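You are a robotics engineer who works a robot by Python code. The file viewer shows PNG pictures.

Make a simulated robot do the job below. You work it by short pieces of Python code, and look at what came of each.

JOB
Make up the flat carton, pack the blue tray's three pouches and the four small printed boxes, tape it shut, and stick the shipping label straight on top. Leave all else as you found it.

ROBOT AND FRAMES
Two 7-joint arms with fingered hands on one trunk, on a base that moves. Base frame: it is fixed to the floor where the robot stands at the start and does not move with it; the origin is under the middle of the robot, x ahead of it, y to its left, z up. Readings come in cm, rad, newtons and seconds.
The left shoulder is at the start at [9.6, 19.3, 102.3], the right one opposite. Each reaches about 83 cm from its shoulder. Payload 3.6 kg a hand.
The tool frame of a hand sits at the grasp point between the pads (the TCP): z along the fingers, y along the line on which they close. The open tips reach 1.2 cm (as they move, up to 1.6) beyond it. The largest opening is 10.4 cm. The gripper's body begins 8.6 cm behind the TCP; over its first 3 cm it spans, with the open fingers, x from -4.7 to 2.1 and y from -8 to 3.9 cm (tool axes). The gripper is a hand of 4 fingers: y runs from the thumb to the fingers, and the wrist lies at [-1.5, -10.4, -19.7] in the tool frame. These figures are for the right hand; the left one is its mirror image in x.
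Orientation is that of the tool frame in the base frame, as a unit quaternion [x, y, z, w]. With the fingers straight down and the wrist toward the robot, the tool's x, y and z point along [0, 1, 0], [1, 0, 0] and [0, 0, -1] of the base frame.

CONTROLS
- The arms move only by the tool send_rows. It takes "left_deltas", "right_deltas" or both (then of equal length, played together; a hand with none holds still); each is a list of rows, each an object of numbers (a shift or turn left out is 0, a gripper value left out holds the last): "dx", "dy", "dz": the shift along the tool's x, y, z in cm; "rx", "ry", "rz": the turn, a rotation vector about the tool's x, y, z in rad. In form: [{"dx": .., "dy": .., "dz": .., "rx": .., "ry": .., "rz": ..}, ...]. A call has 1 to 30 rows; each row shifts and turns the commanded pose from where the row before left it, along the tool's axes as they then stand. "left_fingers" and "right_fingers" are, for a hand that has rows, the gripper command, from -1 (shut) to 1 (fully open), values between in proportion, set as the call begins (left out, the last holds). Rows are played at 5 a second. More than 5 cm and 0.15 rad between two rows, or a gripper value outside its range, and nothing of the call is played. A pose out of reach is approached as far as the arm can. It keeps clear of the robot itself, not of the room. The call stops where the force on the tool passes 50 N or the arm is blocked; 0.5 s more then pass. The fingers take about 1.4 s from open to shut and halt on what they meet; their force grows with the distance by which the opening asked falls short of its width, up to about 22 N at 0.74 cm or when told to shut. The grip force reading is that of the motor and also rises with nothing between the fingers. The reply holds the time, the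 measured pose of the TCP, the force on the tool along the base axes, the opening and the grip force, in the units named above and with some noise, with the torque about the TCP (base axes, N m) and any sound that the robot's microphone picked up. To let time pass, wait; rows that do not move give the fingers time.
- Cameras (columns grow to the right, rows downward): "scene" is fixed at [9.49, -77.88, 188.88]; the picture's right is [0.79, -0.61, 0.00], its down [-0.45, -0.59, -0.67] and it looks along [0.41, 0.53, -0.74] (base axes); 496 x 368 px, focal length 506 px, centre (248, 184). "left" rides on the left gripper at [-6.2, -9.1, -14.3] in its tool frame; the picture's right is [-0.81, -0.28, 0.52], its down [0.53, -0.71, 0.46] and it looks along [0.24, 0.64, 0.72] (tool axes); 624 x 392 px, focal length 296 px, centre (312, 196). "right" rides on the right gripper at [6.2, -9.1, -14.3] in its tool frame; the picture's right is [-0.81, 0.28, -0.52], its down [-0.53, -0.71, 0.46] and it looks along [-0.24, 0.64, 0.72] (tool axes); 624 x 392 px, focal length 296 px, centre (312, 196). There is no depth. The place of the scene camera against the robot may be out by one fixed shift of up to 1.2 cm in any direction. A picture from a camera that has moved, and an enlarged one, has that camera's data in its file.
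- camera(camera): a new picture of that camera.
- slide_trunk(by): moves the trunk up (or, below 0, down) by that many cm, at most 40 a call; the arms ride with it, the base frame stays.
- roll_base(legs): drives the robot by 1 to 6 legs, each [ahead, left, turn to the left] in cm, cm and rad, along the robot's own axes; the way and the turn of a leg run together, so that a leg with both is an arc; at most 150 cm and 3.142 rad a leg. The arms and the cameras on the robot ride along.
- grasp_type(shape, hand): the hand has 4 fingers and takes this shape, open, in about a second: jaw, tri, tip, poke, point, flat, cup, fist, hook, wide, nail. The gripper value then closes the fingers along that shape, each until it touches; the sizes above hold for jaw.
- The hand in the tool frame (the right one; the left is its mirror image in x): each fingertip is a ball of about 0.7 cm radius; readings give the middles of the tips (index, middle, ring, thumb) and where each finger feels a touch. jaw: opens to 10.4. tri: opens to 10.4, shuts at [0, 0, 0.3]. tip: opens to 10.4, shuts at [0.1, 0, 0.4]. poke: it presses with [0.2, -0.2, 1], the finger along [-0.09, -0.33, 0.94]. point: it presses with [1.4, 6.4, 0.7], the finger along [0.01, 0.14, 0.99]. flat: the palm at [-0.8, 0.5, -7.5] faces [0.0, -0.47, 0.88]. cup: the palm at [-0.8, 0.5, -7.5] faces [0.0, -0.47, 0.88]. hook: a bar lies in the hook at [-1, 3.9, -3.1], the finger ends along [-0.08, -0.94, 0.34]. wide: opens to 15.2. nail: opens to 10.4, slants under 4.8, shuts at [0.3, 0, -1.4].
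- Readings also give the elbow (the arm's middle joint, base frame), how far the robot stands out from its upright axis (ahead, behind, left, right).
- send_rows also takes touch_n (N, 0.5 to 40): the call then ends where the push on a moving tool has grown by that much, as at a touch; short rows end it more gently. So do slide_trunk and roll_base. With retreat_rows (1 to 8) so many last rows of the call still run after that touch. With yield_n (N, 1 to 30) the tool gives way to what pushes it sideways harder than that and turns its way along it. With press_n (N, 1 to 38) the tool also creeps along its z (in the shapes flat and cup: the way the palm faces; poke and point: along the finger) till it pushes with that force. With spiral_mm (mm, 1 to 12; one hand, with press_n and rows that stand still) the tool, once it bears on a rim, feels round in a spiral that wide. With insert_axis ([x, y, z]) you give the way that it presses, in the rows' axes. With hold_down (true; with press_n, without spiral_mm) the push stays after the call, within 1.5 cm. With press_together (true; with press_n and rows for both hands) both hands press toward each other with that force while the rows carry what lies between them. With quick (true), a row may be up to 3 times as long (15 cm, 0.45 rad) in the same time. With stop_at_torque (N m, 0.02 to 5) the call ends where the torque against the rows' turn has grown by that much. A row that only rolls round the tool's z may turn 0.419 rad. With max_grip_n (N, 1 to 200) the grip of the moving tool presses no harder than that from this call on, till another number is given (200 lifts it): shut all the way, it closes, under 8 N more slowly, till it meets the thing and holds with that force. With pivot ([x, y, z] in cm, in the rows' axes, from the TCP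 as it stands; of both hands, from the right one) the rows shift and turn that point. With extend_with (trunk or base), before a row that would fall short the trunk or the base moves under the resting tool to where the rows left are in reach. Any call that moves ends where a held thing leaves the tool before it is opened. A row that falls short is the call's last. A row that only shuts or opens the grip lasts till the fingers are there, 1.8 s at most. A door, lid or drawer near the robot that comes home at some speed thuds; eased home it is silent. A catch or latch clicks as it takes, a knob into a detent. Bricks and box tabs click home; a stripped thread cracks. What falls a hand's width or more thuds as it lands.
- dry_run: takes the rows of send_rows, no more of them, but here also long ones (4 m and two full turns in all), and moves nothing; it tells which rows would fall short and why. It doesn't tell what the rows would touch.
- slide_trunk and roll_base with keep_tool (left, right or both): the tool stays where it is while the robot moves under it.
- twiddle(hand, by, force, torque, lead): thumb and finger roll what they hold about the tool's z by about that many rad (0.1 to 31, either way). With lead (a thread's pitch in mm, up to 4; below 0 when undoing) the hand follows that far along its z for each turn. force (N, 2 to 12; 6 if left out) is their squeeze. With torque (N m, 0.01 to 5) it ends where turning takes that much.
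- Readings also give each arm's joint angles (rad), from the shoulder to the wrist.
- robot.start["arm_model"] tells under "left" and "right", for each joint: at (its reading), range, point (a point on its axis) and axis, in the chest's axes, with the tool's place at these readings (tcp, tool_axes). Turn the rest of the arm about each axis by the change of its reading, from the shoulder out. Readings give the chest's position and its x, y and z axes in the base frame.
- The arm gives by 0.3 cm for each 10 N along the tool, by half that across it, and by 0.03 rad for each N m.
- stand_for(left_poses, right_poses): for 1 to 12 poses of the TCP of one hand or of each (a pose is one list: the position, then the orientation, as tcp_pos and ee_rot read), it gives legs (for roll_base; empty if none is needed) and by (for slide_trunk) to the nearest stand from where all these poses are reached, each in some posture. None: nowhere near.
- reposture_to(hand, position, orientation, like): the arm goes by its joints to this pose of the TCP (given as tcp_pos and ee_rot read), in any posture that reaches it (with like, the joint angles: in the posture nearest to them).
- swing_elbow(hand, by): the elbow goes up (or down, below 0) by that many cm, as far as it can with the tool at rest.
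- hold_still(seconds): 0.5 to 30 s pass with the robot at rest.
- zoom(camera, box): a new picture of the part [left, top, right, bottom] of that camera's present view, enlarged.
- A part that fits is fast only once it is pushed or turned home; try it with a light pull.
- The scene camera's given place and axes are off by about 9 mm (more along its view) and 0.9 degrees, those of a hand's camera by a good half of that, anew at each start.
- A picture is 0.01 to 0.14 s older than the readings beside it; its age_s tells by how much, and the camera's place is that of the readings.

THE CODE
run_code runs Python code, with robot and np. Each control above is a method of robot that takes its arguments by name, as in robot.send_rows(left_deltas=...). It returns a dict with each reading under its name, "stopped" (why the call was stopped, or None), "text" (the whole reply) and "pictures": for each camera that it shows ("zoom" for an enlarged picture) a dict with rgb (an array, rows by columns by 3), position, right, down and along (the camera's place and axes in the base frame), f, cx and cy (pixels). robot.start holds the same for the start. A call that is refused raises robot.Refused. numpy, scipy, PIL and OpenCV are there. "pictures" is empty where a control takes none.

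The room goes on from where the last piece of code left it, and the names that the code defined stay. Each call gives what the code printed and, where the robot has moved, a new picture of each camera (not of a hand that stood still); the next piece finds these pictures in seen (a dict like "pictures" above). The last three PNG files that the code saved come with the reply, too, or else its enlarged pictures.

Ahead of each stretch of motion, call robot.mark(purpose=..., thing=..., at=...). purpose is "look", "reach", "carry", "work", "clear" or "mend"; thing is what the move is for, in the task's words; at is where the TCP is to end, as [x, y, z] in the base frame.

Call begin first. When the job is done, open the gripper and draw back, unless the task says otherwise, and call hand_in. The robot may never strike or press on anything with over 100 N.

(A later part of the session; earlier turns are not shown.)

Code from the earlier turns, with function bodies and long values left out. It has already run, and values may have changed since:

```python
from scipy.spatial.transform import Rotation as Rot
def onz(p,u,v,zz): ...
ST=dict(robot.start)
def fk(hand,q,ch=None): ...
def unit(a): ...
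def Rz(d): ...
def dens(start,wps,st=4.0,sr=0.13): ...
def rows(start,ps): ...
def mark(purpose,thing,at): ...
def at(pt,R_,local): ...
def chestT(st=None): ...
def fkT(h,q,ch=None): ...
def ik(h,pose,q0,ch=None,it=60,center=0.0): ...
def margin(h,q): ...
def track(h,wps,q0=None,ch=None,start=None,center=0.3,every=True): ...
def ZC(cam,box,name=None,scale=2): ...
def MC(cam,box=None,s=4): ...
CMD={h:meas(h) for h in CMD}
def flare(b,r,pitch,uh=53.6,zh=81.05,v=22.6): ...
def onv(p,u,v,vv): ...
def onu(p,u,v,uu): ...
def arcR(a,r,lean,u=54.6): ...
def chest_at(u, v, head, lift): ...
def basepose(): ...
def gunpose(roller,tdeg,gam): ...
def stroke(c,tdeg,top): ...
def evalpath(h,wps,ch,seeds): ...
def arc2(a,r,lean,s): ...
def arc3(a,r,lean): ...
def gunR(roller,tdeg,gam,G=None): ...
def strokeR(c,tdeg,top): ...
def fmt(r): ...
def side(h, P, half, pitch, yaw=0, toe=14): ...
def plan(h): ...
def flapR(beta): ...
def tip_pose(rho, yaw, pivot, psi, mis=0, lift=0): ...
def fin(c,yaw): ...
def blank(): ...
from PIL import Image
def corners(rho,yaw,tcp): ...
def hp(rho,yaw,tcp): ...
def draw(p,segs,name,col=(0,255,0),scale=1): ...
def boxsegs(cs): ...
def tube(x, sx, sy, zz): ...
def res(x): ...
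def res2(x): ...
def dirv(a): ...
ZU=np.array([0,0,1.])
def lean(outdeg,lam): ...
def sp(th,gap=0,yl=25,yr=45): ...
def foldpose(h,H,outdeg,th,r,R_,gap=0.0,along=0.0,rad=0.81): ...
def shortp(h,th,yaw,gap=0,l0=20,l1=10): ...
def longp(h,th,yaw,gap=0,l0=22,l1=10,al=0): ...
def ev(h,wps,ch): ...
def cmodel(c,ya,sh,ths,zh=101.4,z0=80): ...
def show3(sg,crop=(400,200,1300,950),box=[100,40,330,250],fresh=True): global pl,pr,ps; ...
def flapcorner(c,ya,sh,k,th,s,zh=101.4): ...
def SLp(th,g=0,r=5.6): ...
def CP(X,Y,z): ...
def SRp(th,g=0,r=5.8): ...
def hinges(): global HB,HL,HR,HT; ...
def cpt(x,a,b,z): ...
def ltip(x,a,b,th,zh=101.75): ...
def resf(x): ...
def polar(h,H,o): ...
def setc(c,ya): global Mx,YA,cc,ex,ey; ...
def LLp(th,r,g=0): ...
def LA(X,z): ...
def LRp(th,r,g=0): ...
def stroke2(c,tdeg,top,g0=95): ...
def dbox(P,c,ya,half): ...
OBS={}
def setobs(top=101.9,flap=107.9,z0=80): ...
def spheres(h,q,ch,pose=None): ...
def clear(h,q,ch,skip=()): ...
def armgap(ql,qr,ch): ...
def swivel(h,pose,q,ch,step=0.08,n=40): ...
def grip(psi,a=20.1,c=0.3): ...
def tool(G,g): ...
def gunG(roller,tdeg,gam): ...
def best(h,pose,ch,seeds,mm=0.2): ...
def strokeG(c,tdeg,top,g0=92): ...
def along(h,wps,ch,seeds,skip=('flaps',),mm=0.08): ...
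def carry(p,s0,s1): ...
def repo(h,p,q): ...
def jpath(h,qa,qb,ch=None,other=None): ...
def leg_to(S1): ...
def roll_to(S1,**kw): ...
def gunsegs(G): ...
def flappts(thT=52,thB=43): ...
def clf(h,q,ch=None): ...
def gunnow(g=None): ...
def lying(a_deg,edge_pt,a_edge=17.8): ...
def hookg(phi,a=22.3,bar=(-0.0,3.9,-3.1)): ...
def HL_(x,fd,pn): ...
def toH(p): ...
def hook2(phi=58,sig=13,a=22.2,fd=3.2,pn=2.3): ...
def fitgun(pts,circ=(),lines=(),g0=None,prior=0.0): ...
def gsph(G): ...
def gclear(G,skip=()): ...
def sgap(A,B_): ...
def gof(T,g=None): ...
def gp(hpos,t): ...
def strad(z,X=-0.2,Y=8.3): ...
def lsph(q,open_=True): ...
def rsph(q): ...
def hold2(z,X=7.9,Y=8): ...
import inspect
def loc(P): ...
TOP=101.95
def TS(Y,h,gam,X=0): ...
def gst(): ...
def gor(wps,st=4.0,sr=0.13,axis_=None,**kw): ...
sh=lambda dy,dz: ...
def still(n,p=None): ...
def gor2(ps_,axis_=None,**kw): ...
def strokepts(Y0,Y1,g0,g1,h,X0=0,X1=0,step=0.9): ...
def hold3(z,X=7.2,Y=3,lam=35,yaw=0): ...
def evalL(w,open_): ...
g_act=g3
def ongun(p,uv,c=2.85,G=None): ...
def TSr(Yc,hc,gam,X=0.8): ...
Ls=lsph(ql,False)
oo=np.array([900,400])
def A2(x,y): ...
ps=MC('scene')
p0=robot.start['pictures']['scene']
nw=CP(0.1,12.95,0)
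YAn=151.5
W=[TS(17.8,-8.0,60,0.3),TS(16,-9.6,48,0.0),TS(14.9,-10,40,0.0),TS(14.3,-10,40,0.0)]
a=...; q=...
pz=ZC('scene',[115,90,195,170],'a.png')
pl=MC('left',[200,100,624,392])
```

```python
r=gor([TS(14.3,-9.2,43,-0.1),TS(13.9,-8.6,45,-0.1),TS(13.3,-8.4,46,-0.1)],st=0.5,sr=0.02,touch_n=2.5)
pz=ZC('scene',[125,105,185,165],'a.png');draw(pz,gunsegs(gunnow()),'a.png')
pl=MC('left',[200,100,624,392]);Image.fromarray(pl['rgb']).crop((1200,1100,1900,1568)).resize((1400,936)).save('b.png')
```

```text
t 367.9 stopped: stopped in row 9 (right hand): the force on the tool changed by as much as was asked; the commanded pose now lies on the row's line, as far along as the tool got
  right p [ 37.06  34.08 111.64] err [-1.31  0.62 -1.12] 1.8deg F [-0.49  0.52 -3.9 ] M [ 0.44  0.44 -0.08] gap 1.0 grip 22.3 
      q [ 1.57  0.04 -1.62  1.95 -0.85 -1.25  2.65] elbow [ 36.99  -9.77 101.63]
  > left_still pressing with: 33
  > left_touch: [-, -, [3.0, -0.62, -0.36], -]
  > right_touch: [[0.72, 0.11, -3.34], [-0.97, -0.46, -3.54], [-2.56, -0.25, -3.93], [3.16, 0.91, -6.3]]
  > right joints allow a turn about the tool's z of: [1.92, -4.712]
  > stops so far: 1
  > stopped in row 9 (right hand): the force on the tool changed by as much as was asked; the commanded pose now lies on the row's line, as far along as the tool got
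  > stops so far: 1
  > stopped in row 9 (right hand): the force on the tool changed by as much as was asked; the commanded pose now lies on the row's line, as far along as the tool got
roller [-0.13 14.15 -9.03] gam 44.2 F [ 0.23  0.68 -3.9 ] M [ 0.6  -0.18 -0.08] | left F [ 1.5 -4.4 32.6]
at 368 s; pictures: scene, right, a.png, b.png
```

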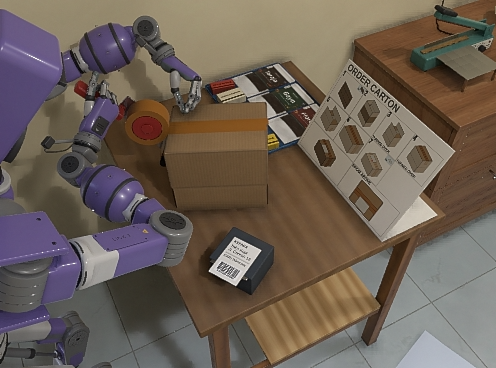

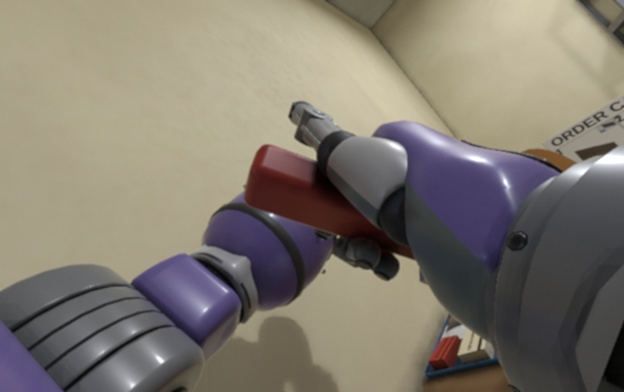

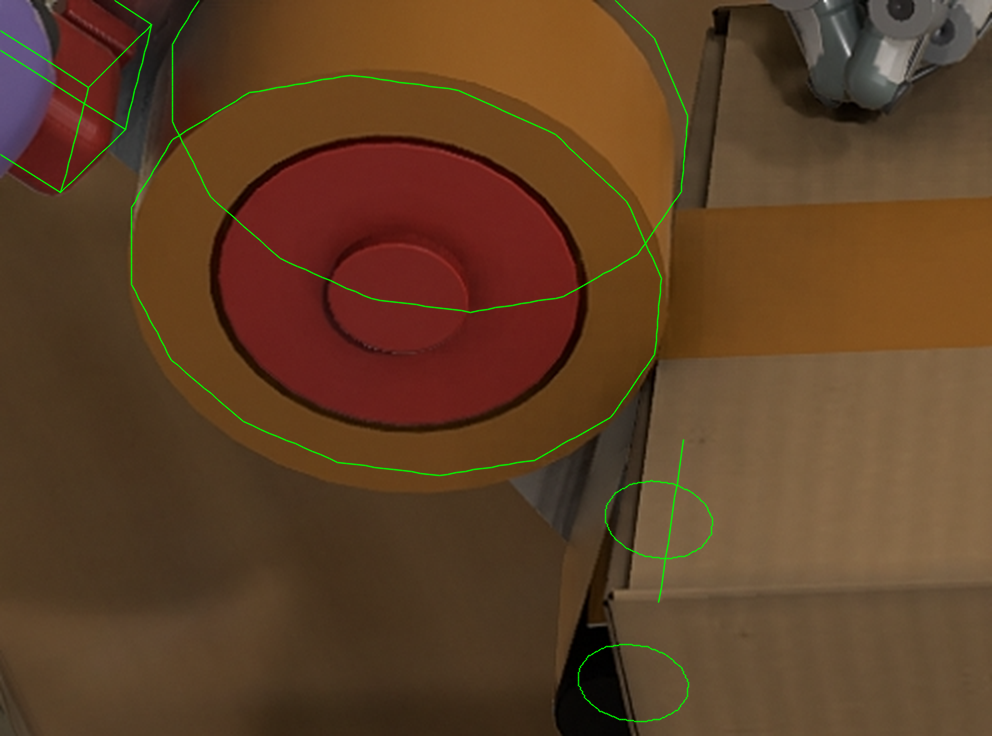

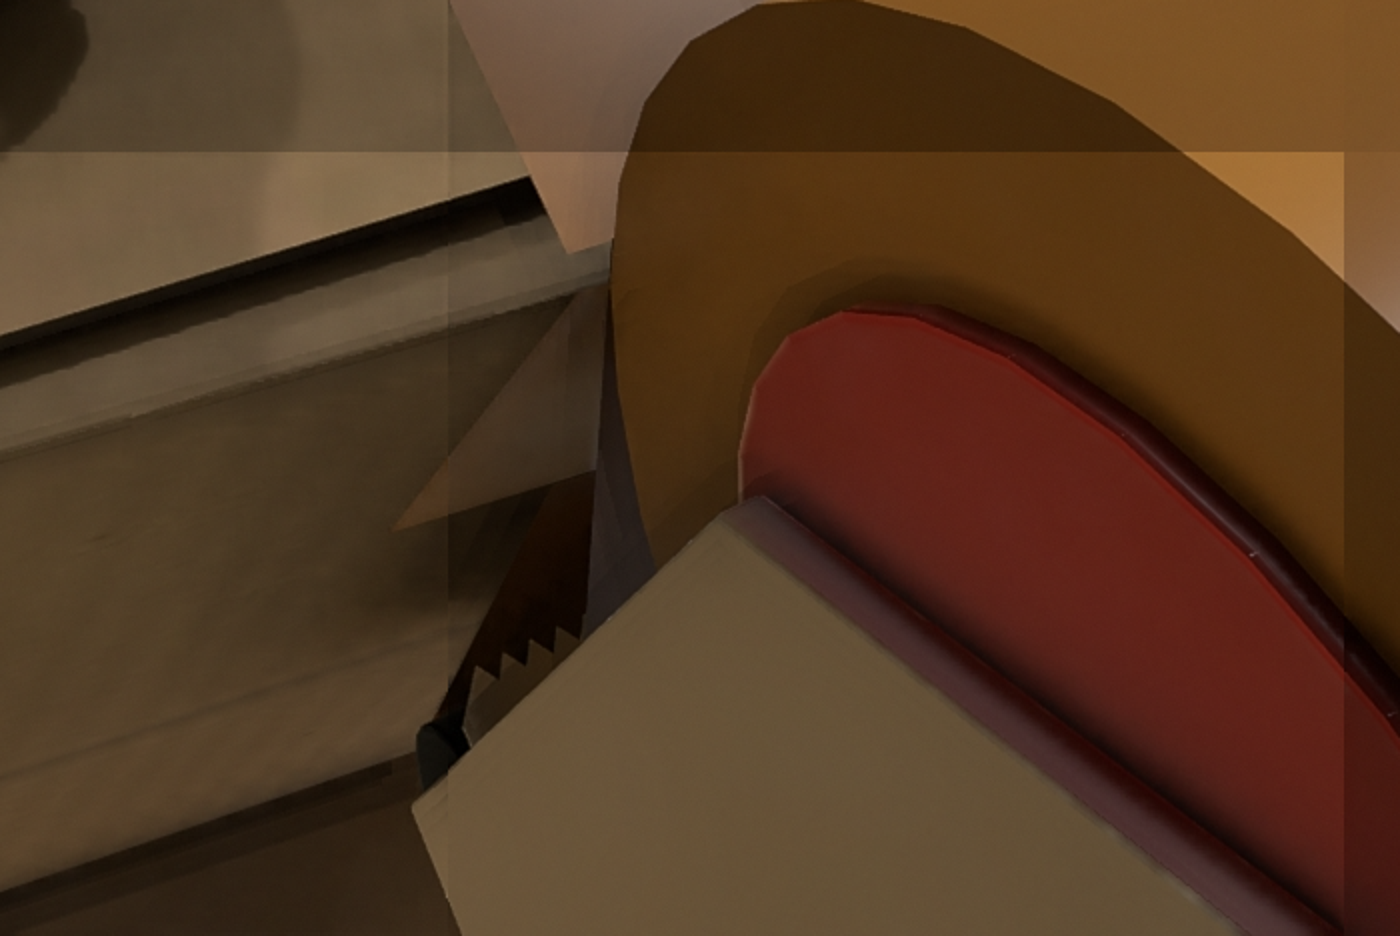

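```python
r=gor([TS(14.6,-8,43,-0.2),TS(14.5,-5.4,41,-0.3)],st=1.2)
r=gor([TS(13.15,-5.0,41,-0.3),TS(13.15,-5.0,46,-0.3),TS(13.35,-5.0,50,-0.3)],st=0.45,sr=0.02)
pz=ZC('scene',[125,95,185,155],'a.png');draw(pz,gunsegs(gunnow()),'a.png')
pl=MC('left',[200,100,624,392]);Image.fromarray(pl['rgb']).crop((1200,1100,1900,1568)).resize((1400,936)).save('b.png')
```

```text
> stops so far: 1
roller [-0.3  14.44 -5.43] gam 41.1 F [-0.61  0.29 -4.3 ] M [ 0.47 -0.16 -0.01] | left F [ 1.5 -4.  33.3]
  > heard: snap
  > stops so far: 1
roller [-0.51 13.52 -5.25] gam 50.9 F [-0.41  2.47 -5.1 ] M [ 0.83 -0.21 -0.18] | left F [ 2.5 -6.1 32.5]
at 372 s; pictures: scene, right, a.png, b.png
```

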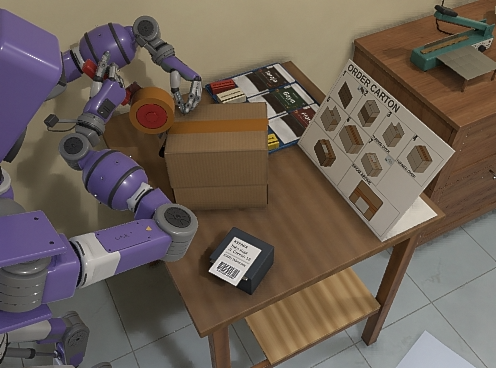

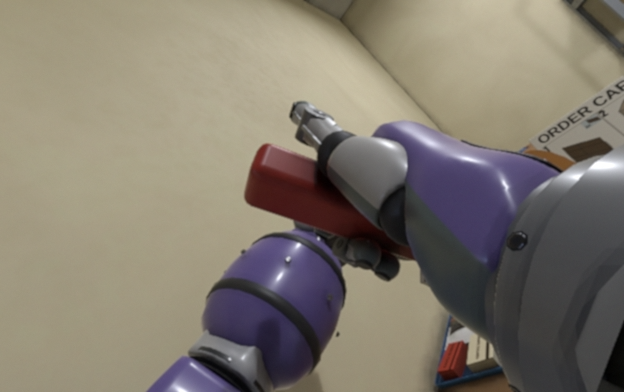

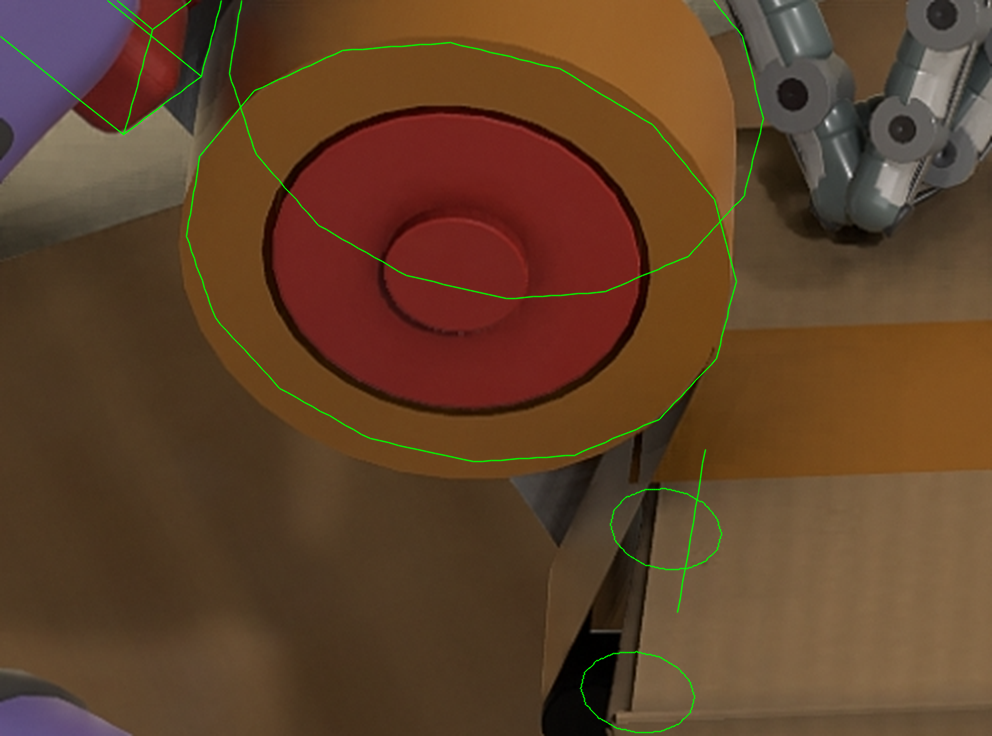

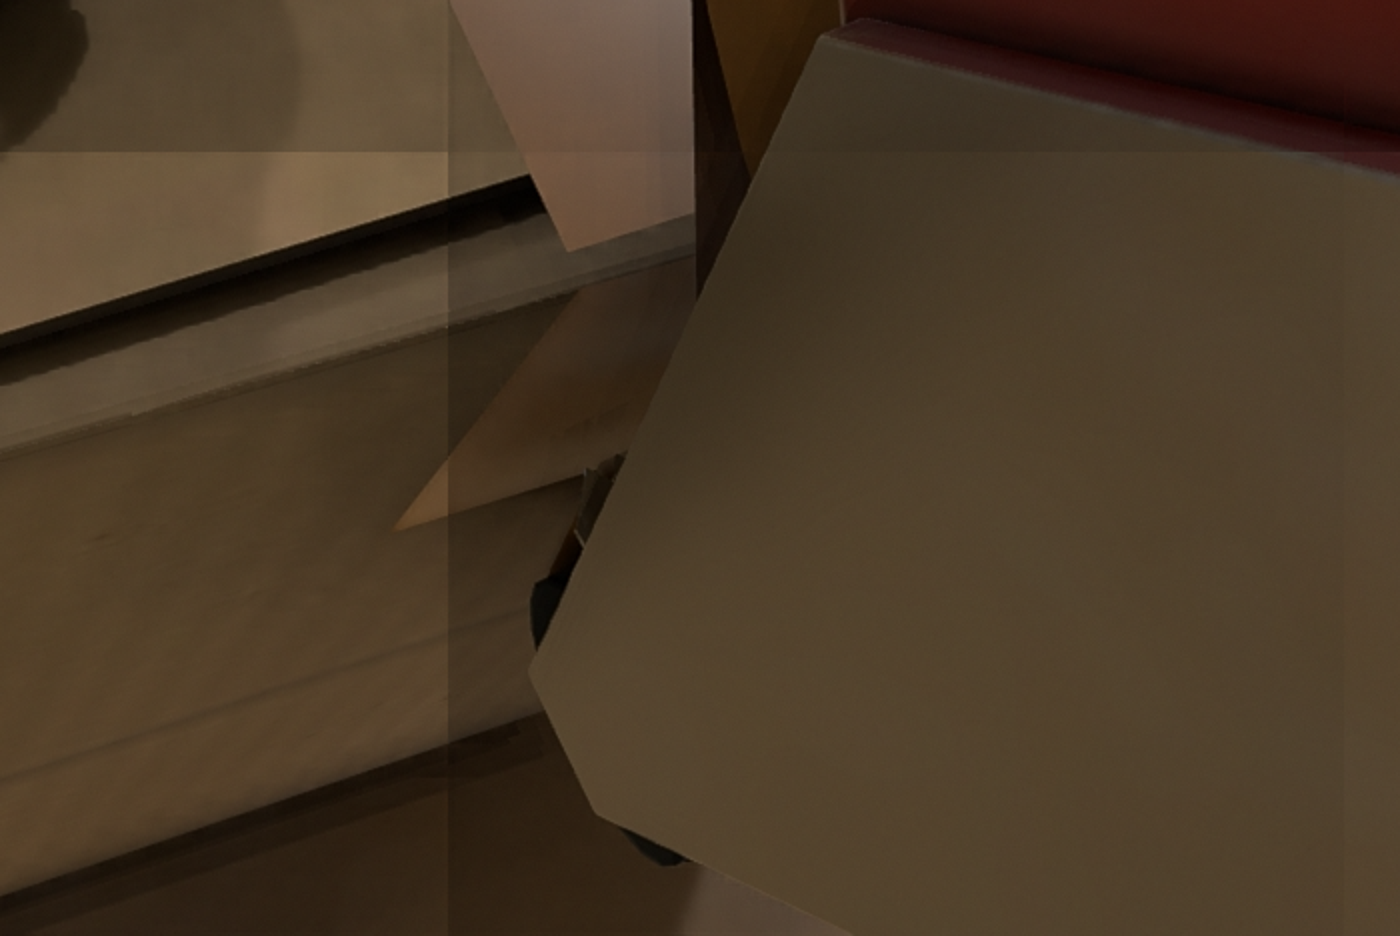

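```python
qr=np.array(ST['right_joint angles']);ch=chestT()
def up(G,dz): return (G[0]+dz*ZU,G[1])
for ad,ue in[(-150,66),(-140,68),(-135,68),(-125,69),(-115,70),(-135,72)]:
    Gp=lying(ad,(ue,-23),17.6);T=tool(Gp,g_act)
    W=[TS(17.5,-4,50,-0.3),TS(17,6,50,-2),tool(up(Gp,14),g_act),T]
    q=qr;a=CMD['right'];mm=9
    for p in dens(a,W,4,0.13):
        q,e,pts_=ik('right',p,q,ch,center=0.3);mm=min(mm,margin('right',q))
    print(ad,ue,'roller',Gp[0].round(1),'TCP',T[0].round(1),q.round(2),'e %.2f m %.2f/%.2f'%(e,margin('right',q),mm),clear('right',q,ch),gclear(Gp,('table',)),pts_[3].round(0),pts_[5].round(0))
```

```text
-150 66 roller [ 83.  -17.3  82.8] TCP [ 60.6 -27.7  78.2] [ 1.74  0.5  -1.54  0.17 -1.19  1.63  1.1 ] e 0.11 m 0.14/0.14 (5.6, 'table', 12) (3.8, 'printer') [ 38. -29. 108.] [ 65. -31. 100.]
-140 68 roller [ 83.8 -14.4  82.8] TCP [ 63.6 -28.6  78.2] [ 1.77  0.42 -1.02  0.05 -1.86  1.73  0.89] e 0.27 m 0.01/0.00 (6.6, 'printer', 12) (4.5, 'printer') [ 38. -27. 107.] [ 67. -30. 102.]
-135 68 roller [ 83.  -13.1  82.8] TCP [ 64.1 -29.   78.2] [ 1.67  0.57 -0.97  0.43 -1.87  1.81  1.01] e 0.29 m 0.20/0.01 (6.8, 'printer', 12) (3.8, 'printer') [ 41. -21. 110.] [ 67. -30. 102.]
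-125 69 roller [ 82.  -10.6  82.8] TCP [ 66.2 -29.5  78.2] [ 1.71  0.57 -1.08  0.43 -1.86  1.83  0.86] e 0.38 m 0.18/0.04 (7.3, 'printer', 12) (3.5, 'printer') [ 41. -21. 110.] [ 67. -29. 103.]
-115 70 roller [80.7 -8.6 82.8] TCP [ 68.3 -29.9  78.2] [ 1.95  0.56 -2.2   0.55 -0.74  1.49  0.68] e 0.46 m 0.36/0.00 (3.8, 'printer', 12) (3.3, 'printer') [ 40. -21. 108.] [ 68. -27. 101.]
-135 72 roller [ 87.  -13.1  82.8] TCP [ 68.1 -29.   78.2] [ 1.69  0.55 -0.84  0.43 -2.07  1.86  0.99] e 0.49 m 0.15/0.01 (8.1, 'printer', 12) (2.6, 'card') [ 41. -21. 111.] [ 68. -29. 104.]
at 372 s; pictures: none, as the robot has not moved
```

```python
import time
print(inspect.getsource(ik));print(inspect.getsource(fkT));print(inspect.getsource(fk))
t0=time.time();q,e,_=ik('right',TS(17,6,50),qr,chestT(),center=0.3);print(time.time()-t0)
for h in('left','right'):
    p,R_,pts_=fkT(h,np.array(ST[h+'_joint angles']))[:3];pts_=np.array(pts_);print(h,pts_.round(1).tolist(),(R_.T@(pts_[5]-p)).round(1))
    m=robot.start['arm_model'][h];print({k:(np.round(v,2).tolist() if k!='joints' else None) for k,v in m.items()} if isinstance(m,dict) else m)
```

```text
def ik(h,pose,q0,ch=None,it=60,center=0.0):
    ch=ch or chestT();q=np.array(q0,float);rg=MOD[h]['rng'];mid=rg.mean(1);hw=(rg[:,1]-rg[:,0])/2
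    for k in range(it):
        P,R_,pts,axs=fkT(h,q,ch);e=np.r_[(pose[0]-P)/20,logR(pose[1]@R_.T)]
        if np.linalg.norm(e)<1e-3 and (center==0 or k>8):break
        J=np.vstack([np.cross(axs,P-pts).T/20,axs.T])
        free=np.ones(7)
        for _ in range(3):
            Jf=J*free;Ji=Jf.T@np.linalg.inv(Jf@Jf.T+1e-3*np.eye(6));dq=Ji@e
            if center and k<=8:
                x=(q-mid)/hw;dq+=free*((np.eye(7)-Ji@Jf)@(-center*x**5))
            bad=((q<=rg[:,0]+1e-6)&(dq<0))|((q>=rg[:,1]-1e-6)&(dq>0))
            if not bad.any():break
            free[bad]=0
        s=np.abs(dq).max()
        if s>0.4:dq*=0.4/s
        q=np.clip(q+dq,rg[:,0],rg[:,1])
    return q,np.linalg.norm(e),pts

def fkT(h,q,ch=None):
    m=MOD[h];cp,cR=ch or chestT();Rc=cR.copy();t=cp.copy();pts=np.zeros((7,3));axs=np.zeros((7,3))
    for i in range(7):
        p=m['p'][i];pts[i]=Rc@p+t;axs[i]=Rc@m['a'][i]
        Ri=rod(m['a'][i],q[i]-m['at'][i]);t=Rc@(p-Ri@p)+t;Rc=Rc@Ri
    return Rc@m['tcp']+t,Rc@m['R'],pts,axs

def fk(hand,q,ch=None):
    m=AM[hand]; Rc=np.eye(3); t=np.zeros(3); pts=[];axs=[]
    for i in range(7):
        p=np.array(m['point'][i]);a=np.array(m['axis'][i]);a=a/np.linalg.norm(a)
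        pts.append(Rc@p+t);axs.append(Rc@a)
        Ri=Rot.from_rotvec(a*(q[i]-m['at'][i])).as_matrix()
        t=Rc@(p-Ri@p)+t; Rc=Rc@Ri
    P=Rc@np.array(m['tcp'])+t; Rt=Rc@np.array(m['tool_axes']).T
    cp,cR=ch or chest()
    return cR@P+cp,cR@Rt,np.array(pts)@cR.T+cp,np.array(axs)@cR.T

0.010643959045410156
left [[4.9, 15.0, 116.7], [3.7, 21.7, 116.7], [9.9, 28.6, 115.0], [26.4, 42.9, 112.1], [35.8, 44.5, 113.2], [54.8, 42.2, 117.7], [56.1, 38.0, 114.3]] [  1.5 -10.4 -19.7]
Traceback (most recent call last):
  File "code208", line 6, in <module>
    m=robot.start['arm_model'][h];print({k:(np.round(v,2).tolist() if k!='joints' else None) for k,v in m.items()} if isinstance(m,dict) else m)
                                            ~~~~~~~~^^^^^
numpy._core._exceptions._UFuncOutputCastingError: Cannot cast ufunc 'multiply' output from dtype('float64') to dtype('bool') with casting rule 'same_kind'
at 372 s; pictures: none, as the robot has not moved
```

```python
for h in('left','right'):
    p,R_,pts_,axs_=fkT(h,np.array(ST[h+'_joint angles']));print(h,'axis7',(R_.T@axs_[6]).round(2),'pt7',(R_.T@(pts_[6]-p)).round(1))
def rotax(e,deg): return Rot.from_rotvec(unit(e)*np.radians(deg)).as_matrix()
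def handon(h,P,n_in,al,psi,be=0):
    # fingertips (shut jaw) on point P, inward normal n_in (world); al: tilt of the normal toward tool +y; psi: spin, 0 = tool y up
    m=1 if h=='right' else -1
    nt=unit(np.array([-m*np.sin(np.radians(be)),np.sin(np.radians(al)),np.cos(np.radians(al))]));yt=unit(np.array([0,1.,0])-nt*nt[1]);A=np.column_stack([np.cross(yt,nt),yt,nt])
    yw=rotax(n_in,psi*m)@ZU;Bw=np.column_stack([np.cross(yw,n_in),yw,n_in]);R_=Bw@A.T
    return at(P,R_,np.array([-0.25*m,0.7,0.4])+0.7*nt)
def flippath(c0,e0,c1,e1,sgn,n=8,zt=102.5):
    # list of (centre on the pinch axis, rotation from the start) ; e: heading (deg) of the axis right->left
    out=[(np.array([*c0,95.]),np.eye(3))]
    for i in range(n+1):
        t=i/n;s=min(1,0.25+t*1.5)
        c=np.array(c0)*(1-s)+np.array(c1)*s;e=e0*(1-s)+e1*s
        z=[98.5,102,102.5,102,101,99,97.5,96.5,93][int(round(t*8))]
        out.append((np.array([*c,z]),Rz(e-e0)@rotax(dirv(e0),sgn*180*t)))
    out.append((np.array([*c1,86.9]),out[-1][1]));return out
def handpath(H0,path):
    c0=path[0][0];return [(c+R_@(H0[0]-c0),R_@H0[1]) for c,R_ in path]
WR={'left':np.array([1.5,-10.4,-19.7]),'right':np.array([-1.5,-10.4,-19.7])}
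def shoulder(h,ch): return fkT(h,np.array([1.6,.4,-.8,1.2,0,0,0]),ch)[2][1]
def statclear(S,skip=('carton','flaps')): return min(float((dbox(S[:,:3],*o)-S[:,3]).min()) for k,o in OBS.items() if k not in skip)
def handsph(h,p):
    m=1 if h=='right' else -1
    return np.array([(*(p[0]+p[1]@np.array(l)),r_) for l,r_ in[((-1.5*m,-10.4,-19.7),4.8),((-1.3*m,-6,-14),3.8),((-1.1*m,-1.5,-10),3.3),((6.2*m,-9.1,-14.3),2.3),((-1*m,3,-5),2.6)]])
c0=np.array([61.6,16.2]);CAND={}
for walls,e0,half in(('X',63.,9.2),('Y',153.,12.95)):
  for c1,e1 in([((59,16),63),((60,18),80),((60,20),95)] if walls=='X' else [((59,15),148),((59,15),130),((60,18),110)]):
    for sgn in(1,-1):
      path=flippath(c0,e0,c1,e1,sgn);ok={}
      for h,sg in(('left',1),('right',-1)):
        ok[h]=[]
        for al in(-35,-15,0,15,28,42,55):
          for psi in range(0,360,20):
            HP=handpath(handon(h,path[0][0]+sg*half*dirv(e0),-sg*dirv(e0),al,psi),path)
            cl=min(statclear(handsph(h,p)) for p in HP)
            if cl>1.0: ok[h].append((al,psi,cl,HP,np.array([p[0]+p[1]@WR[h] for p in HP])))
      CAND[(walls,c1,e1,sgn)]=ok;print(walls,c1,e1,sgn,len(ok['left']),len(ok['right']),sorted(set(x[0] for x in ok['left'])),sorted(set(x[0] for x in ok['right'])))
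```

```text
left axis7 [-0.  -0.6 -0.8] pt7 [  1.5  -7.1 -15.3]
right axis7 [0.  0.6 0.8] pt7 [ -1.5  -7.1 -15.3]
X (59, 16) 63 1 13 0 [-15, 0, 15, 42, 55] []
X (59, 16) 63 -1 12 2 [0, 15, 42, 55] [-35, -15]
X (60, 18) 80 1 19 2 [-15, 0, 15, 28, 42, 55] [-35, -15]
X (60, 18) 80 -1 18 2 [0, 15, 28, 42, 55] [-35, -15]
X (60, 20) 95 1 23 3 [-15, 0, 15, 28, 42, 55] [-35, -15, 55]
X (60, 20) 95 -1 23 1 [-15, 0, 15, 28, 42, 55] [-35]
Y (59, 15) 148 1 62 0 [-35, -15, 0, 15, 28, 42, 55] []
Y (59, 15) 148 -1 63 0 [-35, -15, 0, 15, 28, 42, 55] []
Y (59, 15) 130 1 46 0 [-35, -15, 0, 15, 28, 42, 55] []
Y (59, 15) 130 -1 46 0 [-35, -15, 0, 15, 28, 42, 55] []
Y (60, 18) 110 1 38 1 [-35, -15, 0, 15, 28, 42, 55] [-15]
Y (60, 18) 110 -1 38 1 [-35, -15, 0, 15, 28, 42, 55] [-15]
at 372 s; pictures: none, as the robot has not moved
```

```python
def handon(h,P,n_in,al,psi,tip=(-1,3.6,-1.0)):
    m=1 if h=='right' else -1
    nt=np.array([0,np.sin(np.radians(al)),np.cos(np.radians(al))]);yt=unit(np.array([0,1.,0])-nt*nt[1]);A=np.column_stack([np.cross(yt,nt),yt,nt])
    yw=rotax(n_in,psi*m)@ZU;Bw=np.column_stack([np.cross(yw,n_in),yw,n_in]);R_=Bw@A.T
    return at(P,R_,np.array([tip[0]*m,tip[1],tip[2]])+0.7*nt)
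def flippath(c0,e0,c1,e1,sgn,hw,zp=91.5,n=8,ang=180):
    lo,hi=zp-80,101.9-zp;out=[(np.array([*c0,zp]),np.eye(3))]
    for i in range(n+1):
        t=i/n;s=min(1,0.15+t*1.2);c=np.array(c0)*(1-s)+np.array(c1)*s;e=e0*(1-s)+e1*s;a=np.radians(ang*t)
        need=hw*abs(np.sin(a))+(lo*np.cos(a) if np.cos(a)>0 else -hi*np.cos(a))
        out.append((np.array([*c,80+max(need+3.5,16 if 0<i<n else 0,hw+6.5 if 1<i<n-1 else 0)]),Rz(e-e0)@rotax(dirv(e0),sgn*ang*t)))
    out.append((np.array([*c1,80+hi]),out[-1][1]));return out
OBS['card']=((99,-1,93),0,(8,21.5,13))
CAND={}
for walls,e0,half,hw in(('X',63.,9.2,12.95),('Y',153.,12.95,9.2)):
  for c1,e1 in([((54,18),63),((52,20),75),((54,20),90),((60,18),75)] if walls=='X' else [((54,17),148),((52,18),125),((54,18),100)]):
    for sgn in(1,-1):
      path=flippath(c0,e0,c1,e1,sgn,hw);ok={}
      for h,sg in(('left',1),('right',-1)):
        ok[h]=[]
        for al in(-40,-25,-10,5,20):
          for psi in range(0,360,10):
            HP=handpath(handon(h,path[0][0]+sg*half*dirv(e0),-sg*dirv(e0),al,psi),path)
            cl=min(statclear(handsph(h,p)) for p in HP)
            if cl>1.0: ok[h].append((al,psi,cl,HP,np.array([p[0]+p[1]@WR[h] for p in HP])))
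      CAND[(walls,c1,e1,sgn)]=ok;print(walls,c1,e1,sgn,[(x[0],x[1]) for x in ok['left']][:40:3],'|',[(x[0],x[1]) for x in ok['right']])
```

```text
X (54, 18) 63 1 [(-40, 80), (20, 240)] | [(-40, 80), (-25, 80)]
X (54, 18) 63 -1 [(-10, 260), (20, 240)] | [(-40, 250), (-40, 260), (-40, 270), (-25, 250), (-25, 260), (-25, 270), (-10, 250), (-10, 260), (5, 240)]
X (52, 20) 75 1 [(-40, 80), (5, 70), (20, 60), (20, 240)] | [(-40, 80), (-25, 80), (-10, 80)]
X (52, 20) 75 -1 [(-10, 260), (5, 260), (20, 80)] | [(-40, 250), (-40, 260), (-40, 270), (-25, 250), (-25, 260), (-25, 270), (-10, 250), (-10, 260)]
X (54, 20) 90 1 [(-40, 80), (5, 70), (20, 60), (20, 240)] | [(-40, 80), (-25, 80), (-10, 80), (5, 70), (5, 80)]
X (54, 20) 90 -1 [(-10, 260), (5, 260), (20, 80)] | [(-40, 260), (-40, 270), (-25, 260), (-25, 270), (-10, 260)]
X (60, 18) 75 1 [(-40, 80), (20, 240)] | [(-40, 80), (-25, 80), (-10, 80), (5, 70), (5, 80)]
X (60, 18) 75 -1 [(-10, 260), (20, 240)] | [(-40, 260), (-40, 270), (-25, 260), (-25, 270), (-10, 260)]
Y (54, 17) 148 1 [(-40, 80), (-10, 60), (5, 40), (5, 70), (5, 120), (5, 150), (5, 180), (5, 210), (5, 240), (5, 270), (20, 20), (20, 50), (20, 80), (20, 110)] | [(-40, 80)]
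Y (54, 17) 148 -1 [(-40, 240), (-40, 270), (-25, 240), (-25, 270), (-10, 210), (-10, 240), (-10, 270), (5, 60), (5, 90), (5, 140), (5, 170), (5, 200), (5, 230), (5, 260)] | []
Y (52, 18) 125 1 [(-40, 80), (-10, 60), (5, 40), (5, 70), (20, 10), (20, 40), (20, 70), (20, 170), (20, 200), (20, 230), (20, 260), (20, 330)] | [(-25, 80), (-10, 80)]
Y (52, 18) 125 -1 [(-40, 240), (-40, 270), (-25, 250), (-10, 220), (-10, 250), (5, 210), (5, 240), (5, 270), (20, 20), (20, 50), (20, 80), (20, 180), (20, 210), (20, 240)] | []
Y (54, 18) 100 1 [(-40, 80), (-10, 60), (5, 40), (5, 70), (20, 10), (20, 40), (20, 70), (20, 250), (20, 320), (20, 350)] | [(-25, 80), (-10, 80)]
Y (54, 18) 100 -1 [(-40, 260), (-25, 260), (-10, 270), (20, 0), (20, 30), (20, 60), (20, 240), (20, 270), (20, 340)] | []
at 372 s; pictures: none, as the robot has not moved
```

```python
SEED={'left':[np.array([1.0,.6,-.9,1.6,0.5,-0.5,0.]),np.array([1.5,.5,-1.0,1.2,1.9,-1.4,-0.5]),np.array([1.0,.6,-.9,1.6,-1,1.0,1.5]),np.array([1.0,.6,-.9,1.6,-1,-1.0,1.5])],
      'right':[np.array([1.0,.6,-.9,1.6,0.5,-0.5,0.]),np.array([1.5,.3,-1.0,1.6,-0.6,-1.1,2.3]),np.array([1.7,.5,-1,0.8,-1.8,1.6,1.0]),np.array([1.0,.6,-.9,1.6,1,1.0,-1.5])]}
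def trk(h,HP,ch,q0,center=0.3,skip=('carton','flaps'),st=9,sr=0.25):
    q,e,_=ik(h,HP[0],q0,ch,it=60,center=center)
    if e>0.01:return None
    for _ in range(2):q,e,_p=ik(h,HP[0],q,ch,it=12,center=center)
    qs=[q.copy()];mm=margin(h,q);cl=clear(h,q,ch,skip)
    for a,b in zip(HP[:-1],HP[1:]):
        for p in dens(a,[b],st,sr):
            q,e,_=ik(h,p,q,ch,it=14,center=center)
            if e>0.01:return None
            mm=min(mm,margin(h,q))
        qs.append(q.copy());cl=min(cl,clear(h,q,ch,skip))
    return round(mm,2),cl,qs
t0=time.time();RES=[]
stands=[(u,v,hd,lf) for u in(14,20,26) for v in(14,22) for hd in(-20,-5) for lf in(8,20)]
for key,ok in CAND.items():
    if key[0]!='X' or key[3]!=1 or key[1]==(60,18):continue
    for S in stands:
        ch=chest_at(*S);rr={}
        for h in('right','left'):
            shd=shoulder(h,ch);bst=None
            for al,psi,cl,HP,Wr in ok[h]:
                d=np.linalg.norm(Wr-shd,axis=1)
                if d.min()<25 or d.max()>58 or not 50<=psi<=100:continue
                for s_ in SEED[h][:3]:
                    x=trk(h,HP[::-1],ch,s_)
                    if x and (bst is None or min(x[0],.3)+.03*min(x[1][0],5)>bst[0]):bst=(min(x[0],.3)+.03*min(x[1][0],5),al,psi,x)
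            rr[h]=bst
            if bst is None:break
        if rr.get('left') and rr['right']:RES.append((min(rr['left'][0],rr['right'][0]),key,S,rr))
        if time.time()-t0>100:break
print(time.time()-t0,len(RES));RES.sort(key=lambda x:-x[0])
for sc,key,S,rr in RES[:10]:print(round(sc,2),key,S,[(h,rr[h][1:3],rr[h][3][:2]) for h in rr])
```

```text
17.67129397392273 1
-0.3 ('X', (54, 20), 90, 1) (14, 22, -20, 8) [('right', (5, 70), (0.06, (2.0, 'table', 10))), ('left', (20, 80), (0.01, (-10.2, 'wall', 4)))]
at 372 s; pictures: none, as the robot has not moved
```

```python
def flippath2(c0,e0,c1,e1,hw,zp=91.5,ang=140,n=7):
    lo,hi=zp-80,101.9-zp;out=[(np.array([*c0,zp]),np.eye(3))];Rl=np.hypot(hw,lo);Rh=np.hypot(hw,hi)
    a_end=np.radians(ang);back=hw*-np.cos(a_end)-hi*np.sin(a_end)   # how far the axis is ahead of the landing edge at the end of the hands' turn
    cl=np.array(c1)-(hw-back)*dirv(e1-90)[:2]
    for i in range(n+1):
        t=i/n;s=min(1,0.1+t*1.1);c=np.array(c0)*(1-s)+cl*s;e=e0*(1-s)+e1*s;a=np.radians(ang*t)
        z=80+(lo+3 if i==0 else max(Rl,Rh)+2 if i<n else hw*np.sin(a)-hi*np.cos(a))
        out.append((np.array([*c,z]),Rz(e-e0)@rotax(dirv(e0),ang*t)))
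    out.append((np.array([*c1,80+hi+1.0]),out[-1][1]));return out
def search(cfgs,stands,als=(-25,-10,5,20),psis=range(40,121,10),tmax=100,tip=(-1,3.6,-1.0)):
    t0=time.time();RES=[]
    for key in cfgs:
        walls,c1,e1,ang=key;e0,half,hw=(63.,9.2,12.95) if walls=='X' else (153.,12.95,9.2)
        path=flippath2(c0,e0,c1,e1,hw,ang=ang);ok={}
        for h,sg in(('left',1),('right',-1)):
            ok[h]=[]
            for al in als:
                for psi in psis:
                    HP=handpath(handon(h,path[0][0]+sg*half*dirv(e0),-sg*dirv(e0),al,psi,tip),path)
                    cl=min(statclear(handsph(h,p)) for p in HP)
                    if cl>1.0: ok[h].append((al,psi,cl,HP,np.array([p[0]+p[1]@WR[h] for p in HP])))
        for S in stands:
            ch=chest_at(*S);rr={}
            for h in('left','right'):
                shd=shoulder(h,ch);bst=None
                for al,psi,cl,HP,Wr in ok[h]:
                    d=np.linalg.norm(Wr-shd,axis=1)
                    if d.min()<26 or d.max()>57.5:continue
                    for s_ in SEED[h][:2]:
                        x=trk(h,HP[::-1],ch,s_,st=14,sr=0.4)
                        if x and (bst is None or min(x[0],.3)+.04*min(x[1][0],5)>bst[0]):bst=(min(x[0],.3)+.04*min(x[1][0],5),al,psi,x,HP)
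                        if x:break
                rr[h]=bst
                if bst is None or bst[0]<0.1:break
            if rr.get('left') and rr.get('right'):RES.append((min(rr['left'][0],rr['right'][0]),key,S,rr))
            if time.time()-t0>tmax:break
    print(time.time()-t0,len(RES));RES.sort(key=lambda x:-x[0])
    for sc,key,S,rr in RES[:10]:print(round(sc,2),key,S,[(h,rr[h][1:3],rr[h][3][:2]) for h in rr])
    return RES
RES=search([('X',(58,17),63,140),('X',(58,17),75,140),('Y',(58,16),140,140)],[(u,v,hd,lf) for u in(10,18) for v in(6,15) for hd in(-15,5) for lf in(3,15)])
```

```text
36.5554780960083 1
0.19 ('X', (58, 17), 75, 140) (10, 6, -15, 3) [('left', (20, 100), (0.05, (3.5, 'tray', 13))), ('right', (-25, 100), (0.1, (7.2, 'printer', 12)))]
at 372 s; pictures: none, as the robot has not moved
```

```python
def scan(h,S,c,z,e,half,al,tip=(-1,3.6,-1.0)):
    ch=chest_at(*S);sg=1 if h=='left' else -1;P=np.array([*c,z])+sg*half*dirv(e);o_=''
    for psi in range(120,-121,-15):
        p=handon(h,P,-sg*dirv(e),al,psi,tip);best_=None
        d=np.linalg.norm(p[0]+p[1]@WR[h]-shoulder(h,ch))
        if d>59.5:o_+=' far';continue
        for s_ in SEED[h][:3]:
            for q in swivel(h,p,s_,ch,step=0.3,n=8):
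                m_=margin(h,q);cl=clear(h,q,ch,('carton','flaps'))[0]
                if cl>1.5 and (best_ is None or m_>best_):best_=m_
            if best_ and best_>0.3:break
        o_+='   -' if best_ is None else ' %3d'%(best_*100)
    print(h[0],S,c,e,'al %3d'%al,o_)
print(' '*42,' '.join('%3d'%p for p in range(120,-121,-15)))
for S in[(12,10,-5,10)]:
    for al in(-25,5,30):
        for h in('left','right'):scan(h,S,(58,16),96,75,9.2,al)
H=handon('left',np.zeros(3),-dirv(90),5,80);print(H[1]);H=handon('left',np.zeros(3),-dirv(90),5,170);print(H[1])
```

```text
120 105  90  75  60  45  30  15   0 -15 -30 -45 -60 -75 -90 -105 -120
l (12, 10, -5, 10) (58, 16) 75 al -25   13  13  22  36   -   -   -   -   -   - far far far far far far   -
r (12, 10, -5, 10) (58, 16) 75 al -25    -   -   0  15   -   -   -   -   -   -   -   -   -   4  14  31  49
l (12, 10, -5, 10) (58, 16) 75 al   5   61  62  64  58  58  77   -   -   -   -   - far far far   -   -   4
r (12, 10, -5, 10) (58, 16) 75 al   5    -   0   5  15   -   -   -   -   -   -   -   -   -   -   -  87  77
l (12, 10, -5, 10) (58, 16) 75 al  30   39  42  41  40  38  33  30  31  40  36  33  31  30  30  32  34  37
r (12, 10, -5, 10) (58, 16) 75 al  30   31  32  33  35  38   -   -   -   -   -   -   -   -   -   -   -  47
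[[ 0.17  0.98 -0.09]
 [-0.   -0.09 -1.  ]
 [-0.98  0.17 -0.02]]
[[-0.98  0.17 -0.02]
 [ 0.   -0.09 -1.  ]
 [-0.17 -0.98  0.09]]
at 372 s; pictures: none, as the robot has not moved
```

```python
def scan(h,S,c,z,e,half,al,tip=(-1,3.6,-1.0),psis=range(45,301,15)):
    ch=chest_at(*S);sg=1 if h=='left' else -1;P=np.array([*c,z])+sg*half*dirv(e);o_=''
    for psi in psis:
        p=handon(h,P,-sg*dirv(e),al,psi,tip);best_=None
        d=np.linalg.norm(p[0]+p[1]@WR[h]-shoulder(h,ch))
        if d>59.5:o_+=' far';continue
        for s_ in SEED[h][:3]:
            for q in swivel(h,p,s_,ch,step=0.3,n=8):
                m_=margin(h,q);cl=clear(h,q,ch,('carton','flaps'))[0]
                if cl>1.5 and (best_ is None or m_>best_):best_=m_
            if best_ and best_>0.3:break
        o_+='   -' if best_ is None else ' %3d'%(best_*100)
    print(h[0],'%-18s'%str(S),'al %3d'%al,o_)
print(' '*28,' '.join('%3d'%p for p in range(45,301,15)))
for S in[(12,10,-5,10),(18,12,-12,18)]:
    for al in(-25,0,20):
        for h in('left','right'):scan(h,S,(58,16),97,75,9.2,al)
```

```text
45  60  75  90 105 120 135 150 165 180 195 210 225 240 255 270 285 300
l (12, 10, -5, 10)   al -25    -   -  33  20  12  12  19  33  34  57  44  29   6   - far far far far
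r (12, 10, -5, 10)   al -25    -  31  13   -   -   -   -   4  20  39  60  66  62  48  31  15   5   -
l (12, 10, -5, 10)   al   0   84  61  65  56  52  51  55  49  37  52  40  37  19   0   - far far far
r (12, 10, -5, 10)   al   0    -  23  10   0   -   -   -   3  14  28  42  57  71  83  82  73   -   -
l (12, 10, -5, 10)   al  20   41  46  44  45  45  52  49  51  43  36  31  42  33  24  16  10   7   7
r (12, 10, -5, 10)   al  20    -   -  23  18  15  14  15  19  23  30  36  44  51  57  63   -   -   -
l (18, 12, -12, 18)  al -25    -   -  39  21   7   -   0   8  22  31  61  47  33  13   -   - far far
r (18, 12, -12, 18)  al -25    -  51  30  12   -   -   -   -  10  28  48  39  68  56  37  15   0   -
l (18, 12, -12, 18)  al   0   74  56  56  50  42  37  32  42  33  39  30  55  44  28  12   -   -   -
r (18, 12, -12, 18)  al   0    -  41  27  14   4   0   -   3  12  24  38  53  68  83  80  69   -   -
l (18, 12, -12, 18)  al  20   36  43  49  57  56  53  54  48  50  47  44  32  53  44  36  30  25  22
r (18, 12, -12, 18)  al  20    -   -  37  31  26  24  23  25  28  34  40  47  55  62  69   -   -   -
at 372 s; pictures: none, as the robot has not moved
```

```python
def flipHP(h,c0,e0,c1,e1,als,psi0,zp=91.5,ang=180,tip=(-1,3.6,-1.0),n=12,half=9.2):
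    hw=12.95;lo,hi=zp-80,101.9-zp;sg=1 if h=='left' else -1;out=[]
    ts=[0,0]+list(np.arange(1,n)/n)+[1,1]
    for i,t in enumerate(ts):
        a=np.radians(ang*t);s=np.clip(t*1.3,0,1);c=np.array(c0)*(1-s)+np.array(c1)*s;e=e0*(1-s)+e1*s
        need=hw*abs(np.sin(a))+(lo*np.cos(a) if np.cos(a)>0 else -hi*np.cos(a))
        z=80+(need if i in(0,len(ts)-1) else need+2.2 if t in(0,1) else (max(need+2.2,19.3) if 0.2<t<0.8 else need+2.2))
        al=np.interp(t,np.linspace(0,1,len(als)),als)
        out.append(handon(h,np.array([*c,z])+sg*half*dirv(e),-sg*dirv(e),al,psi0+ang*t,tip))
    return out
t0=time.time();R_=[]
for S in[(18,12,-12,15),(20,10,-12,20),(16,8,-12,15),(20,14,-20,15),(21,10,-5,15)]:
  ch=chest_at(*S)
  for c1,e1 in[((60,17),75),((59,19),85)]:
    line=[]
    for h,alsl in(('left',[(20,20,20),(10,15,20),(10,15,10)]),('right',[(15,25,20,0),(20,30,20,-10),(10,25,15,-10)])):
        b=None
        for als in alsl:
            for psi0 in(75,85):
                HP=flipHP(h,c0,63,c1,e1,als,psi0)
                for s_ in SEED[h][:2]:
                    x=trk(h,HP,ch,s_,st=14,sr=0.4)
                    if x:
                        sc=min(x[0],.3)+.05*min(x[1][0],4)
                        if b is None or sc>b[0]:b=(round(sc,2),als,psi0,x[0],x[1],x[2][0].round(1).tolist(),x[2][-1].round(1).tolist())
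        line.append(b)
    print(S,c1,e1,'\n   L',line[0],'\n   R',line[1])
print(time.time()-t0)
```

```text
(18, 12, -12, 15) (60, 17) 75 
   L (0.15, (20, 20, 20), 75, 0.15, (-0.0, 'tray', 13), [0.7, 0.7, -0.1, 1.2, 2.3, -1.7, -0.3], [1.1, 1.0, -0.8, 1.1, 2.6, -1.9, 2.6]) 
   R (0.22, (10, 25, 15, -10), 75, 0.06, (3.2, 'printer', 10), [0.3, 0.6, -0.6, 2.2, -0.4, 0.1, 2.0], [1.5, 0.4, -1.3, 1.2, 2.5, -1.5, 2.8])
(18, 12, -12, 15) (59, 19) 85 
   L (0.24, (20, 20, 20), 75, 0.26, (-0.3, 'wall', 4), [0.7, 0.7, -0.1, 1.2, 2.3, -1.7, -0.3], [0.7, 1.1, -0.5, 1.3, 2.6, -1.7, 2.6]) 
   R (0.24, (10, 25, 15, -10), 75, 0.08, (3.2, 'printer', 10), [0.3, 0.6, -0.6, 2.2, -0.4, 0.1, 2.0], [1.6, 0.2, -1.3, 0.9, 2.4, -1.8, 2.7])
(20, 10, -12, 20) (60, 17) 75 
   L (0.08, (20, 20, 20), 75, 0.08, (-0.0, 'tray', 13), [0.7, 0.7, -0.1, 1.0, 2.3, -1.8, -0.5], [1.0, 0.9, -0.8, 1.0, 2.5, -1.9, 2.4]) 
   R (0.31, (10, 25, 15, -10), 75, 0.15, (3.2, 'printer', 10), [0.1, 0.4, -0.6, 2.0, -0.5, 0.2, 2.0], [1.3, 0.4, -1.3, 1.2, 2.4, -1.5, 2.7])
(20, 10, -12, 20) (59, 19) 85 
   L (0.3, (10, 15, 20), 75, 0.23, (1.3, 'wall', 4), [0.5, 0.6, 0.1, 1.2, 2.3, -1.7, -0.4], [0.6, 1.0, -0.5, 1.2, 2.5, -1.8, 2.5]) 
   R (0.33, (10, 25, 15, -10), 75, 0.17, (3.2, 'printer', 10), [0.1, 0.4, -0.6, 2.0, -0.5, 0.2, 2.0], [1.4, 0.2, -1.3, 0.9, 2.3, -1.8, 2.6])
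(16, 8, -12, 15) (60, 17) 75 
   L (0.0, (20, 20, 20), 75, 0.0, (-0.0, 'tray', 13), [0.9, 0.7, -0.1, 1.0, 2.3, -1.9, -0.4], [1.3, 0.9, -1.0, 0.8, 2.6, -2.0, 2.5]) 
   R (0.18, (10, 25, 15, -10), 75, 0.02, (3.2, 'printer', 10), [0.4, 0.4, -0.7, 2.1, -0.4, -0.0, 1.9], [1.5, 0.3, -1.3, 1.1, 2.4, -1.5, 2.8])
(16, 8, -12, 15) (59, 19) 85 
   L (0.32, (10, 15, 20), 75, 0.16, (3.1, 'table', 13), [0.7, 0.7, 0.1, 1.1, 2.3, -1.7, -0.3], [0.9, 1.1, -0.5, 1.1, 2.6, -1.9, 2.6]) 
   R (0.31, (10, 25, 15, -10), 75, 0.15, (3.2, 'printer', 10), [0.4, 0.4, -0.7, 2.1, -0.4, -0.0, 1.9], [1.6, 0.1, -1.3, 0.7, 2.4, -1.8, 2.7])
(20, 14, -20, 15) (60, 17) 75 
   L (0.23, (20, 20, 20), 75, 0.24, (-0.1, 'wall', 4), [0.4, 0.7, 0.2, 1.4, 2.3, -1.7, -0.3], [0.7, 1.1, -0.5, 1.4, 2.6, -1.7, 2.6]) 
   R (0.25, (10, 25, 15, -10), 75, 0.09, (3.2, 'printer', 10), [0.6, 0.7, -1.1, 2.1, 1.2, 0.2, 0.6], [1.5, 0.3, -1.4, 1.2, 2.5, -1.6, 2.8])
(20, 14, -20, 15) (59, 19) 85 
   L (0.14, (20, 20, 20), 75, 0.22, (-1.6, 'wall', 4), [0.4, 0.7, 0.2, 1.4, 2.3, -1.7, -0.3], [0.2, 1.1, 0.0, 1.5, 2.6, -1.6, 2.6]) 
   R (0.28, (10, 25, 15, -10), 75, 0.12, (3.2, 'printer', 10), [0.6, 0.7, -1.1, 2.1, 1.2, 0.2, 0.6], [1.6, 0.1, -1.4, 0.9, 2.4, -1.8, 2.7])
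(21, 10, -5, 15) (60, 17) 75 
   L (0.16, (20, 20, 20), 75, 0.16, (-0.0, 'tray', 13), [0.8, 0.7, -0.2, 1.2, 2.3, -1.7, -0.3], [1.2, 0.9, -1.0, 1.1, 2.6, -1.9, 2.6]) 
   R (-0.01, (20, 30, 20, -10), 75, 0.0, (-0.2, 'label', 10), [0.4, 0.9, -0.9, 2.3, 1.1, 0.2, 0.6], [1.4, 0.7, -1.3, 1.5, 2.5, -1.3, 2.8])
(21, 10, -5, 15) (59, 19) 85 
   L (0.27, (20, 20, 20), 75, 0.26, (0.1, 'wall', 4), [0.8, 0.7, -0.2, 1.2, 2.3, -1.7, -0.3], [0.9, 1.1, -0.7, 1.4, 2.6, -1.7, 2.6]) 
   R (0.03, (20, 30, 20, -10), 85, 0.0, (0.5, 'label', 10), [0.2, 0.8, -0.7, 2.3, 1.1, 0.0, 0.8], [1.5, 0.5, -1.3, 1.2, 2.6, -1.6, 2.8])
23.932079076766968
at 372 s; pictures: none, as the robot has not moved
```

```python
def elbowmax(h,HP,ch,qs):
    out=0
    for q in qs:
        P=fkT(h,q,ch)[2];s,e,w=P[1],P[3],P[5];d=unit(w-s);c=s+d*((e-s)@d);r=np.linalg.norm(e-c);out=max(out,c[1]+r*np.sqrt(1-d[1]**2))
    return out
rs=np.random.RandomState(1);t0=time.time();BEST={}
for S in[(18,9,-12,18),(20,10,-14,21),(17,8,-8,20)]:
  ch=chest_at(*S)
  for c1,e1 in[((59,17),75),((58,18),82)]:
    res2={}
    for h in('left','right'):
        x0=np.array([20,20,20,20,55.]) if h=='left' else np.array([10,25,15,-10,75.]);b=None
        for it in range(26):
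            x=x0 if it==0 else b[1]+rs.randn(5)*np.array([5,5,5,6,5])
            x=np.r_[np.clip(x[:4],-20,35),x[4]]
            HP=flipHP(h,c0,63,c1,e1,x[:4],x[4],n=8);tr=trk(h,HP,ch,SEED[h][1 if h=='left' else 0],st=14,sr=0.45)
            sc=-1 if tr is None else min(tr[0],.35)+.06*min(tr[1][0],4)+(0.05*min(53.5-elbowmax(h,HP,ch,tr[2]),0) if h=='left' else 0)
            if b is None or sc>b[0]:b=(sc,x,tr,HP)
        res2[h]=b
    BEST[(S,c1,e1)]=res2
    print(S,c1,e1,[(h[0],round(b[0],2),b[1].round(0).tolist(),b[2] and b[2][:2],b[2] and round(elbowmax(h,b[3],ch,b[2][2]),1)) for h,b in res2.items()])
print(time.time()-t0)
```

```text
(18, 9, -12, 18) (59, 17) 75 [('l', np.float64(0.31), [5.0, 31.0, 35.0, 35.0, 71.0], (0.2, (2.2, 'table', 10)), np.float64(53.9)), ('r', 0.29, [4.0, 25.0, 29.0, -13.0, 78.0], (0.08, (3.5, 'table', 10)), np.float64(17.3))]
(18, 9, -12, 18) (58, 18) 82 [('l', np.float64(0.27), [12.0, 14.0, 21.0, 23.0, 73.0], (0.22, (3.0, 'wall', 4)), np.float64(56.2)), ('r', 0.4, [10.0, 35.0, 35.0, -3.0, 73.0], (0.21, (3.1, 'printer', 10)), np.float64(15.7))]
(20, 10, -14, 21) (59, 17) 75 [('l', np.float64(0.26), [9.0, 19.0, 25.0, 35.0, 69.0], (0.25, (2.2, 'table', 10)), np.float64(55.9)), ('r', 0.43, [9.0, 31.0, 35.0, -16.0, 76.0], (0.21, (3.6, 'printer', 10)), np.float64(16.2))]
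(20, 10, -14, 21) (58, 18) 82 [('l', np.float64(0.28), [8.0, 28.0, 22.0, 30.0, 75.0], (0.3, (2.3, 'table', 13)), np.float64(56.6)), ('r', 0.42, [10.0, 30.0, 16.0, 1.0, 72.0], (0.25, (2.9, 'printer', 10)), np.float64(15.8))]
(17, 8, -8, 20) (59, 17) 75 [('l', 0.24, [9.0, 33.0, 29.0, 35.0, 76.0], (0.13, (1.8, 'table', 13)), np.float64(51.8)), ('r', 0.29, [1.0, 24.0, 26.0, -10.0, 76.0], (0.11, (3.0, 'table', 10)), np.float64(16.9))]
(17, 8, -8, 20) (58, 18) 82 [('l', np.float64(0.32), [4.0, 23.0, 30.0, 35.0, 83.0], (0.28, (1.3, 'table', 13)), np.float64(54.2)), ('r', 0.44, [10.0, 35.0, 34.0, -8.0, 80.0], (0.23, (3.5, 'printer', 8)), np.float64(15.2))]
26.389890909194946
at 372 s; pictures: none, as the robot has not moved
```

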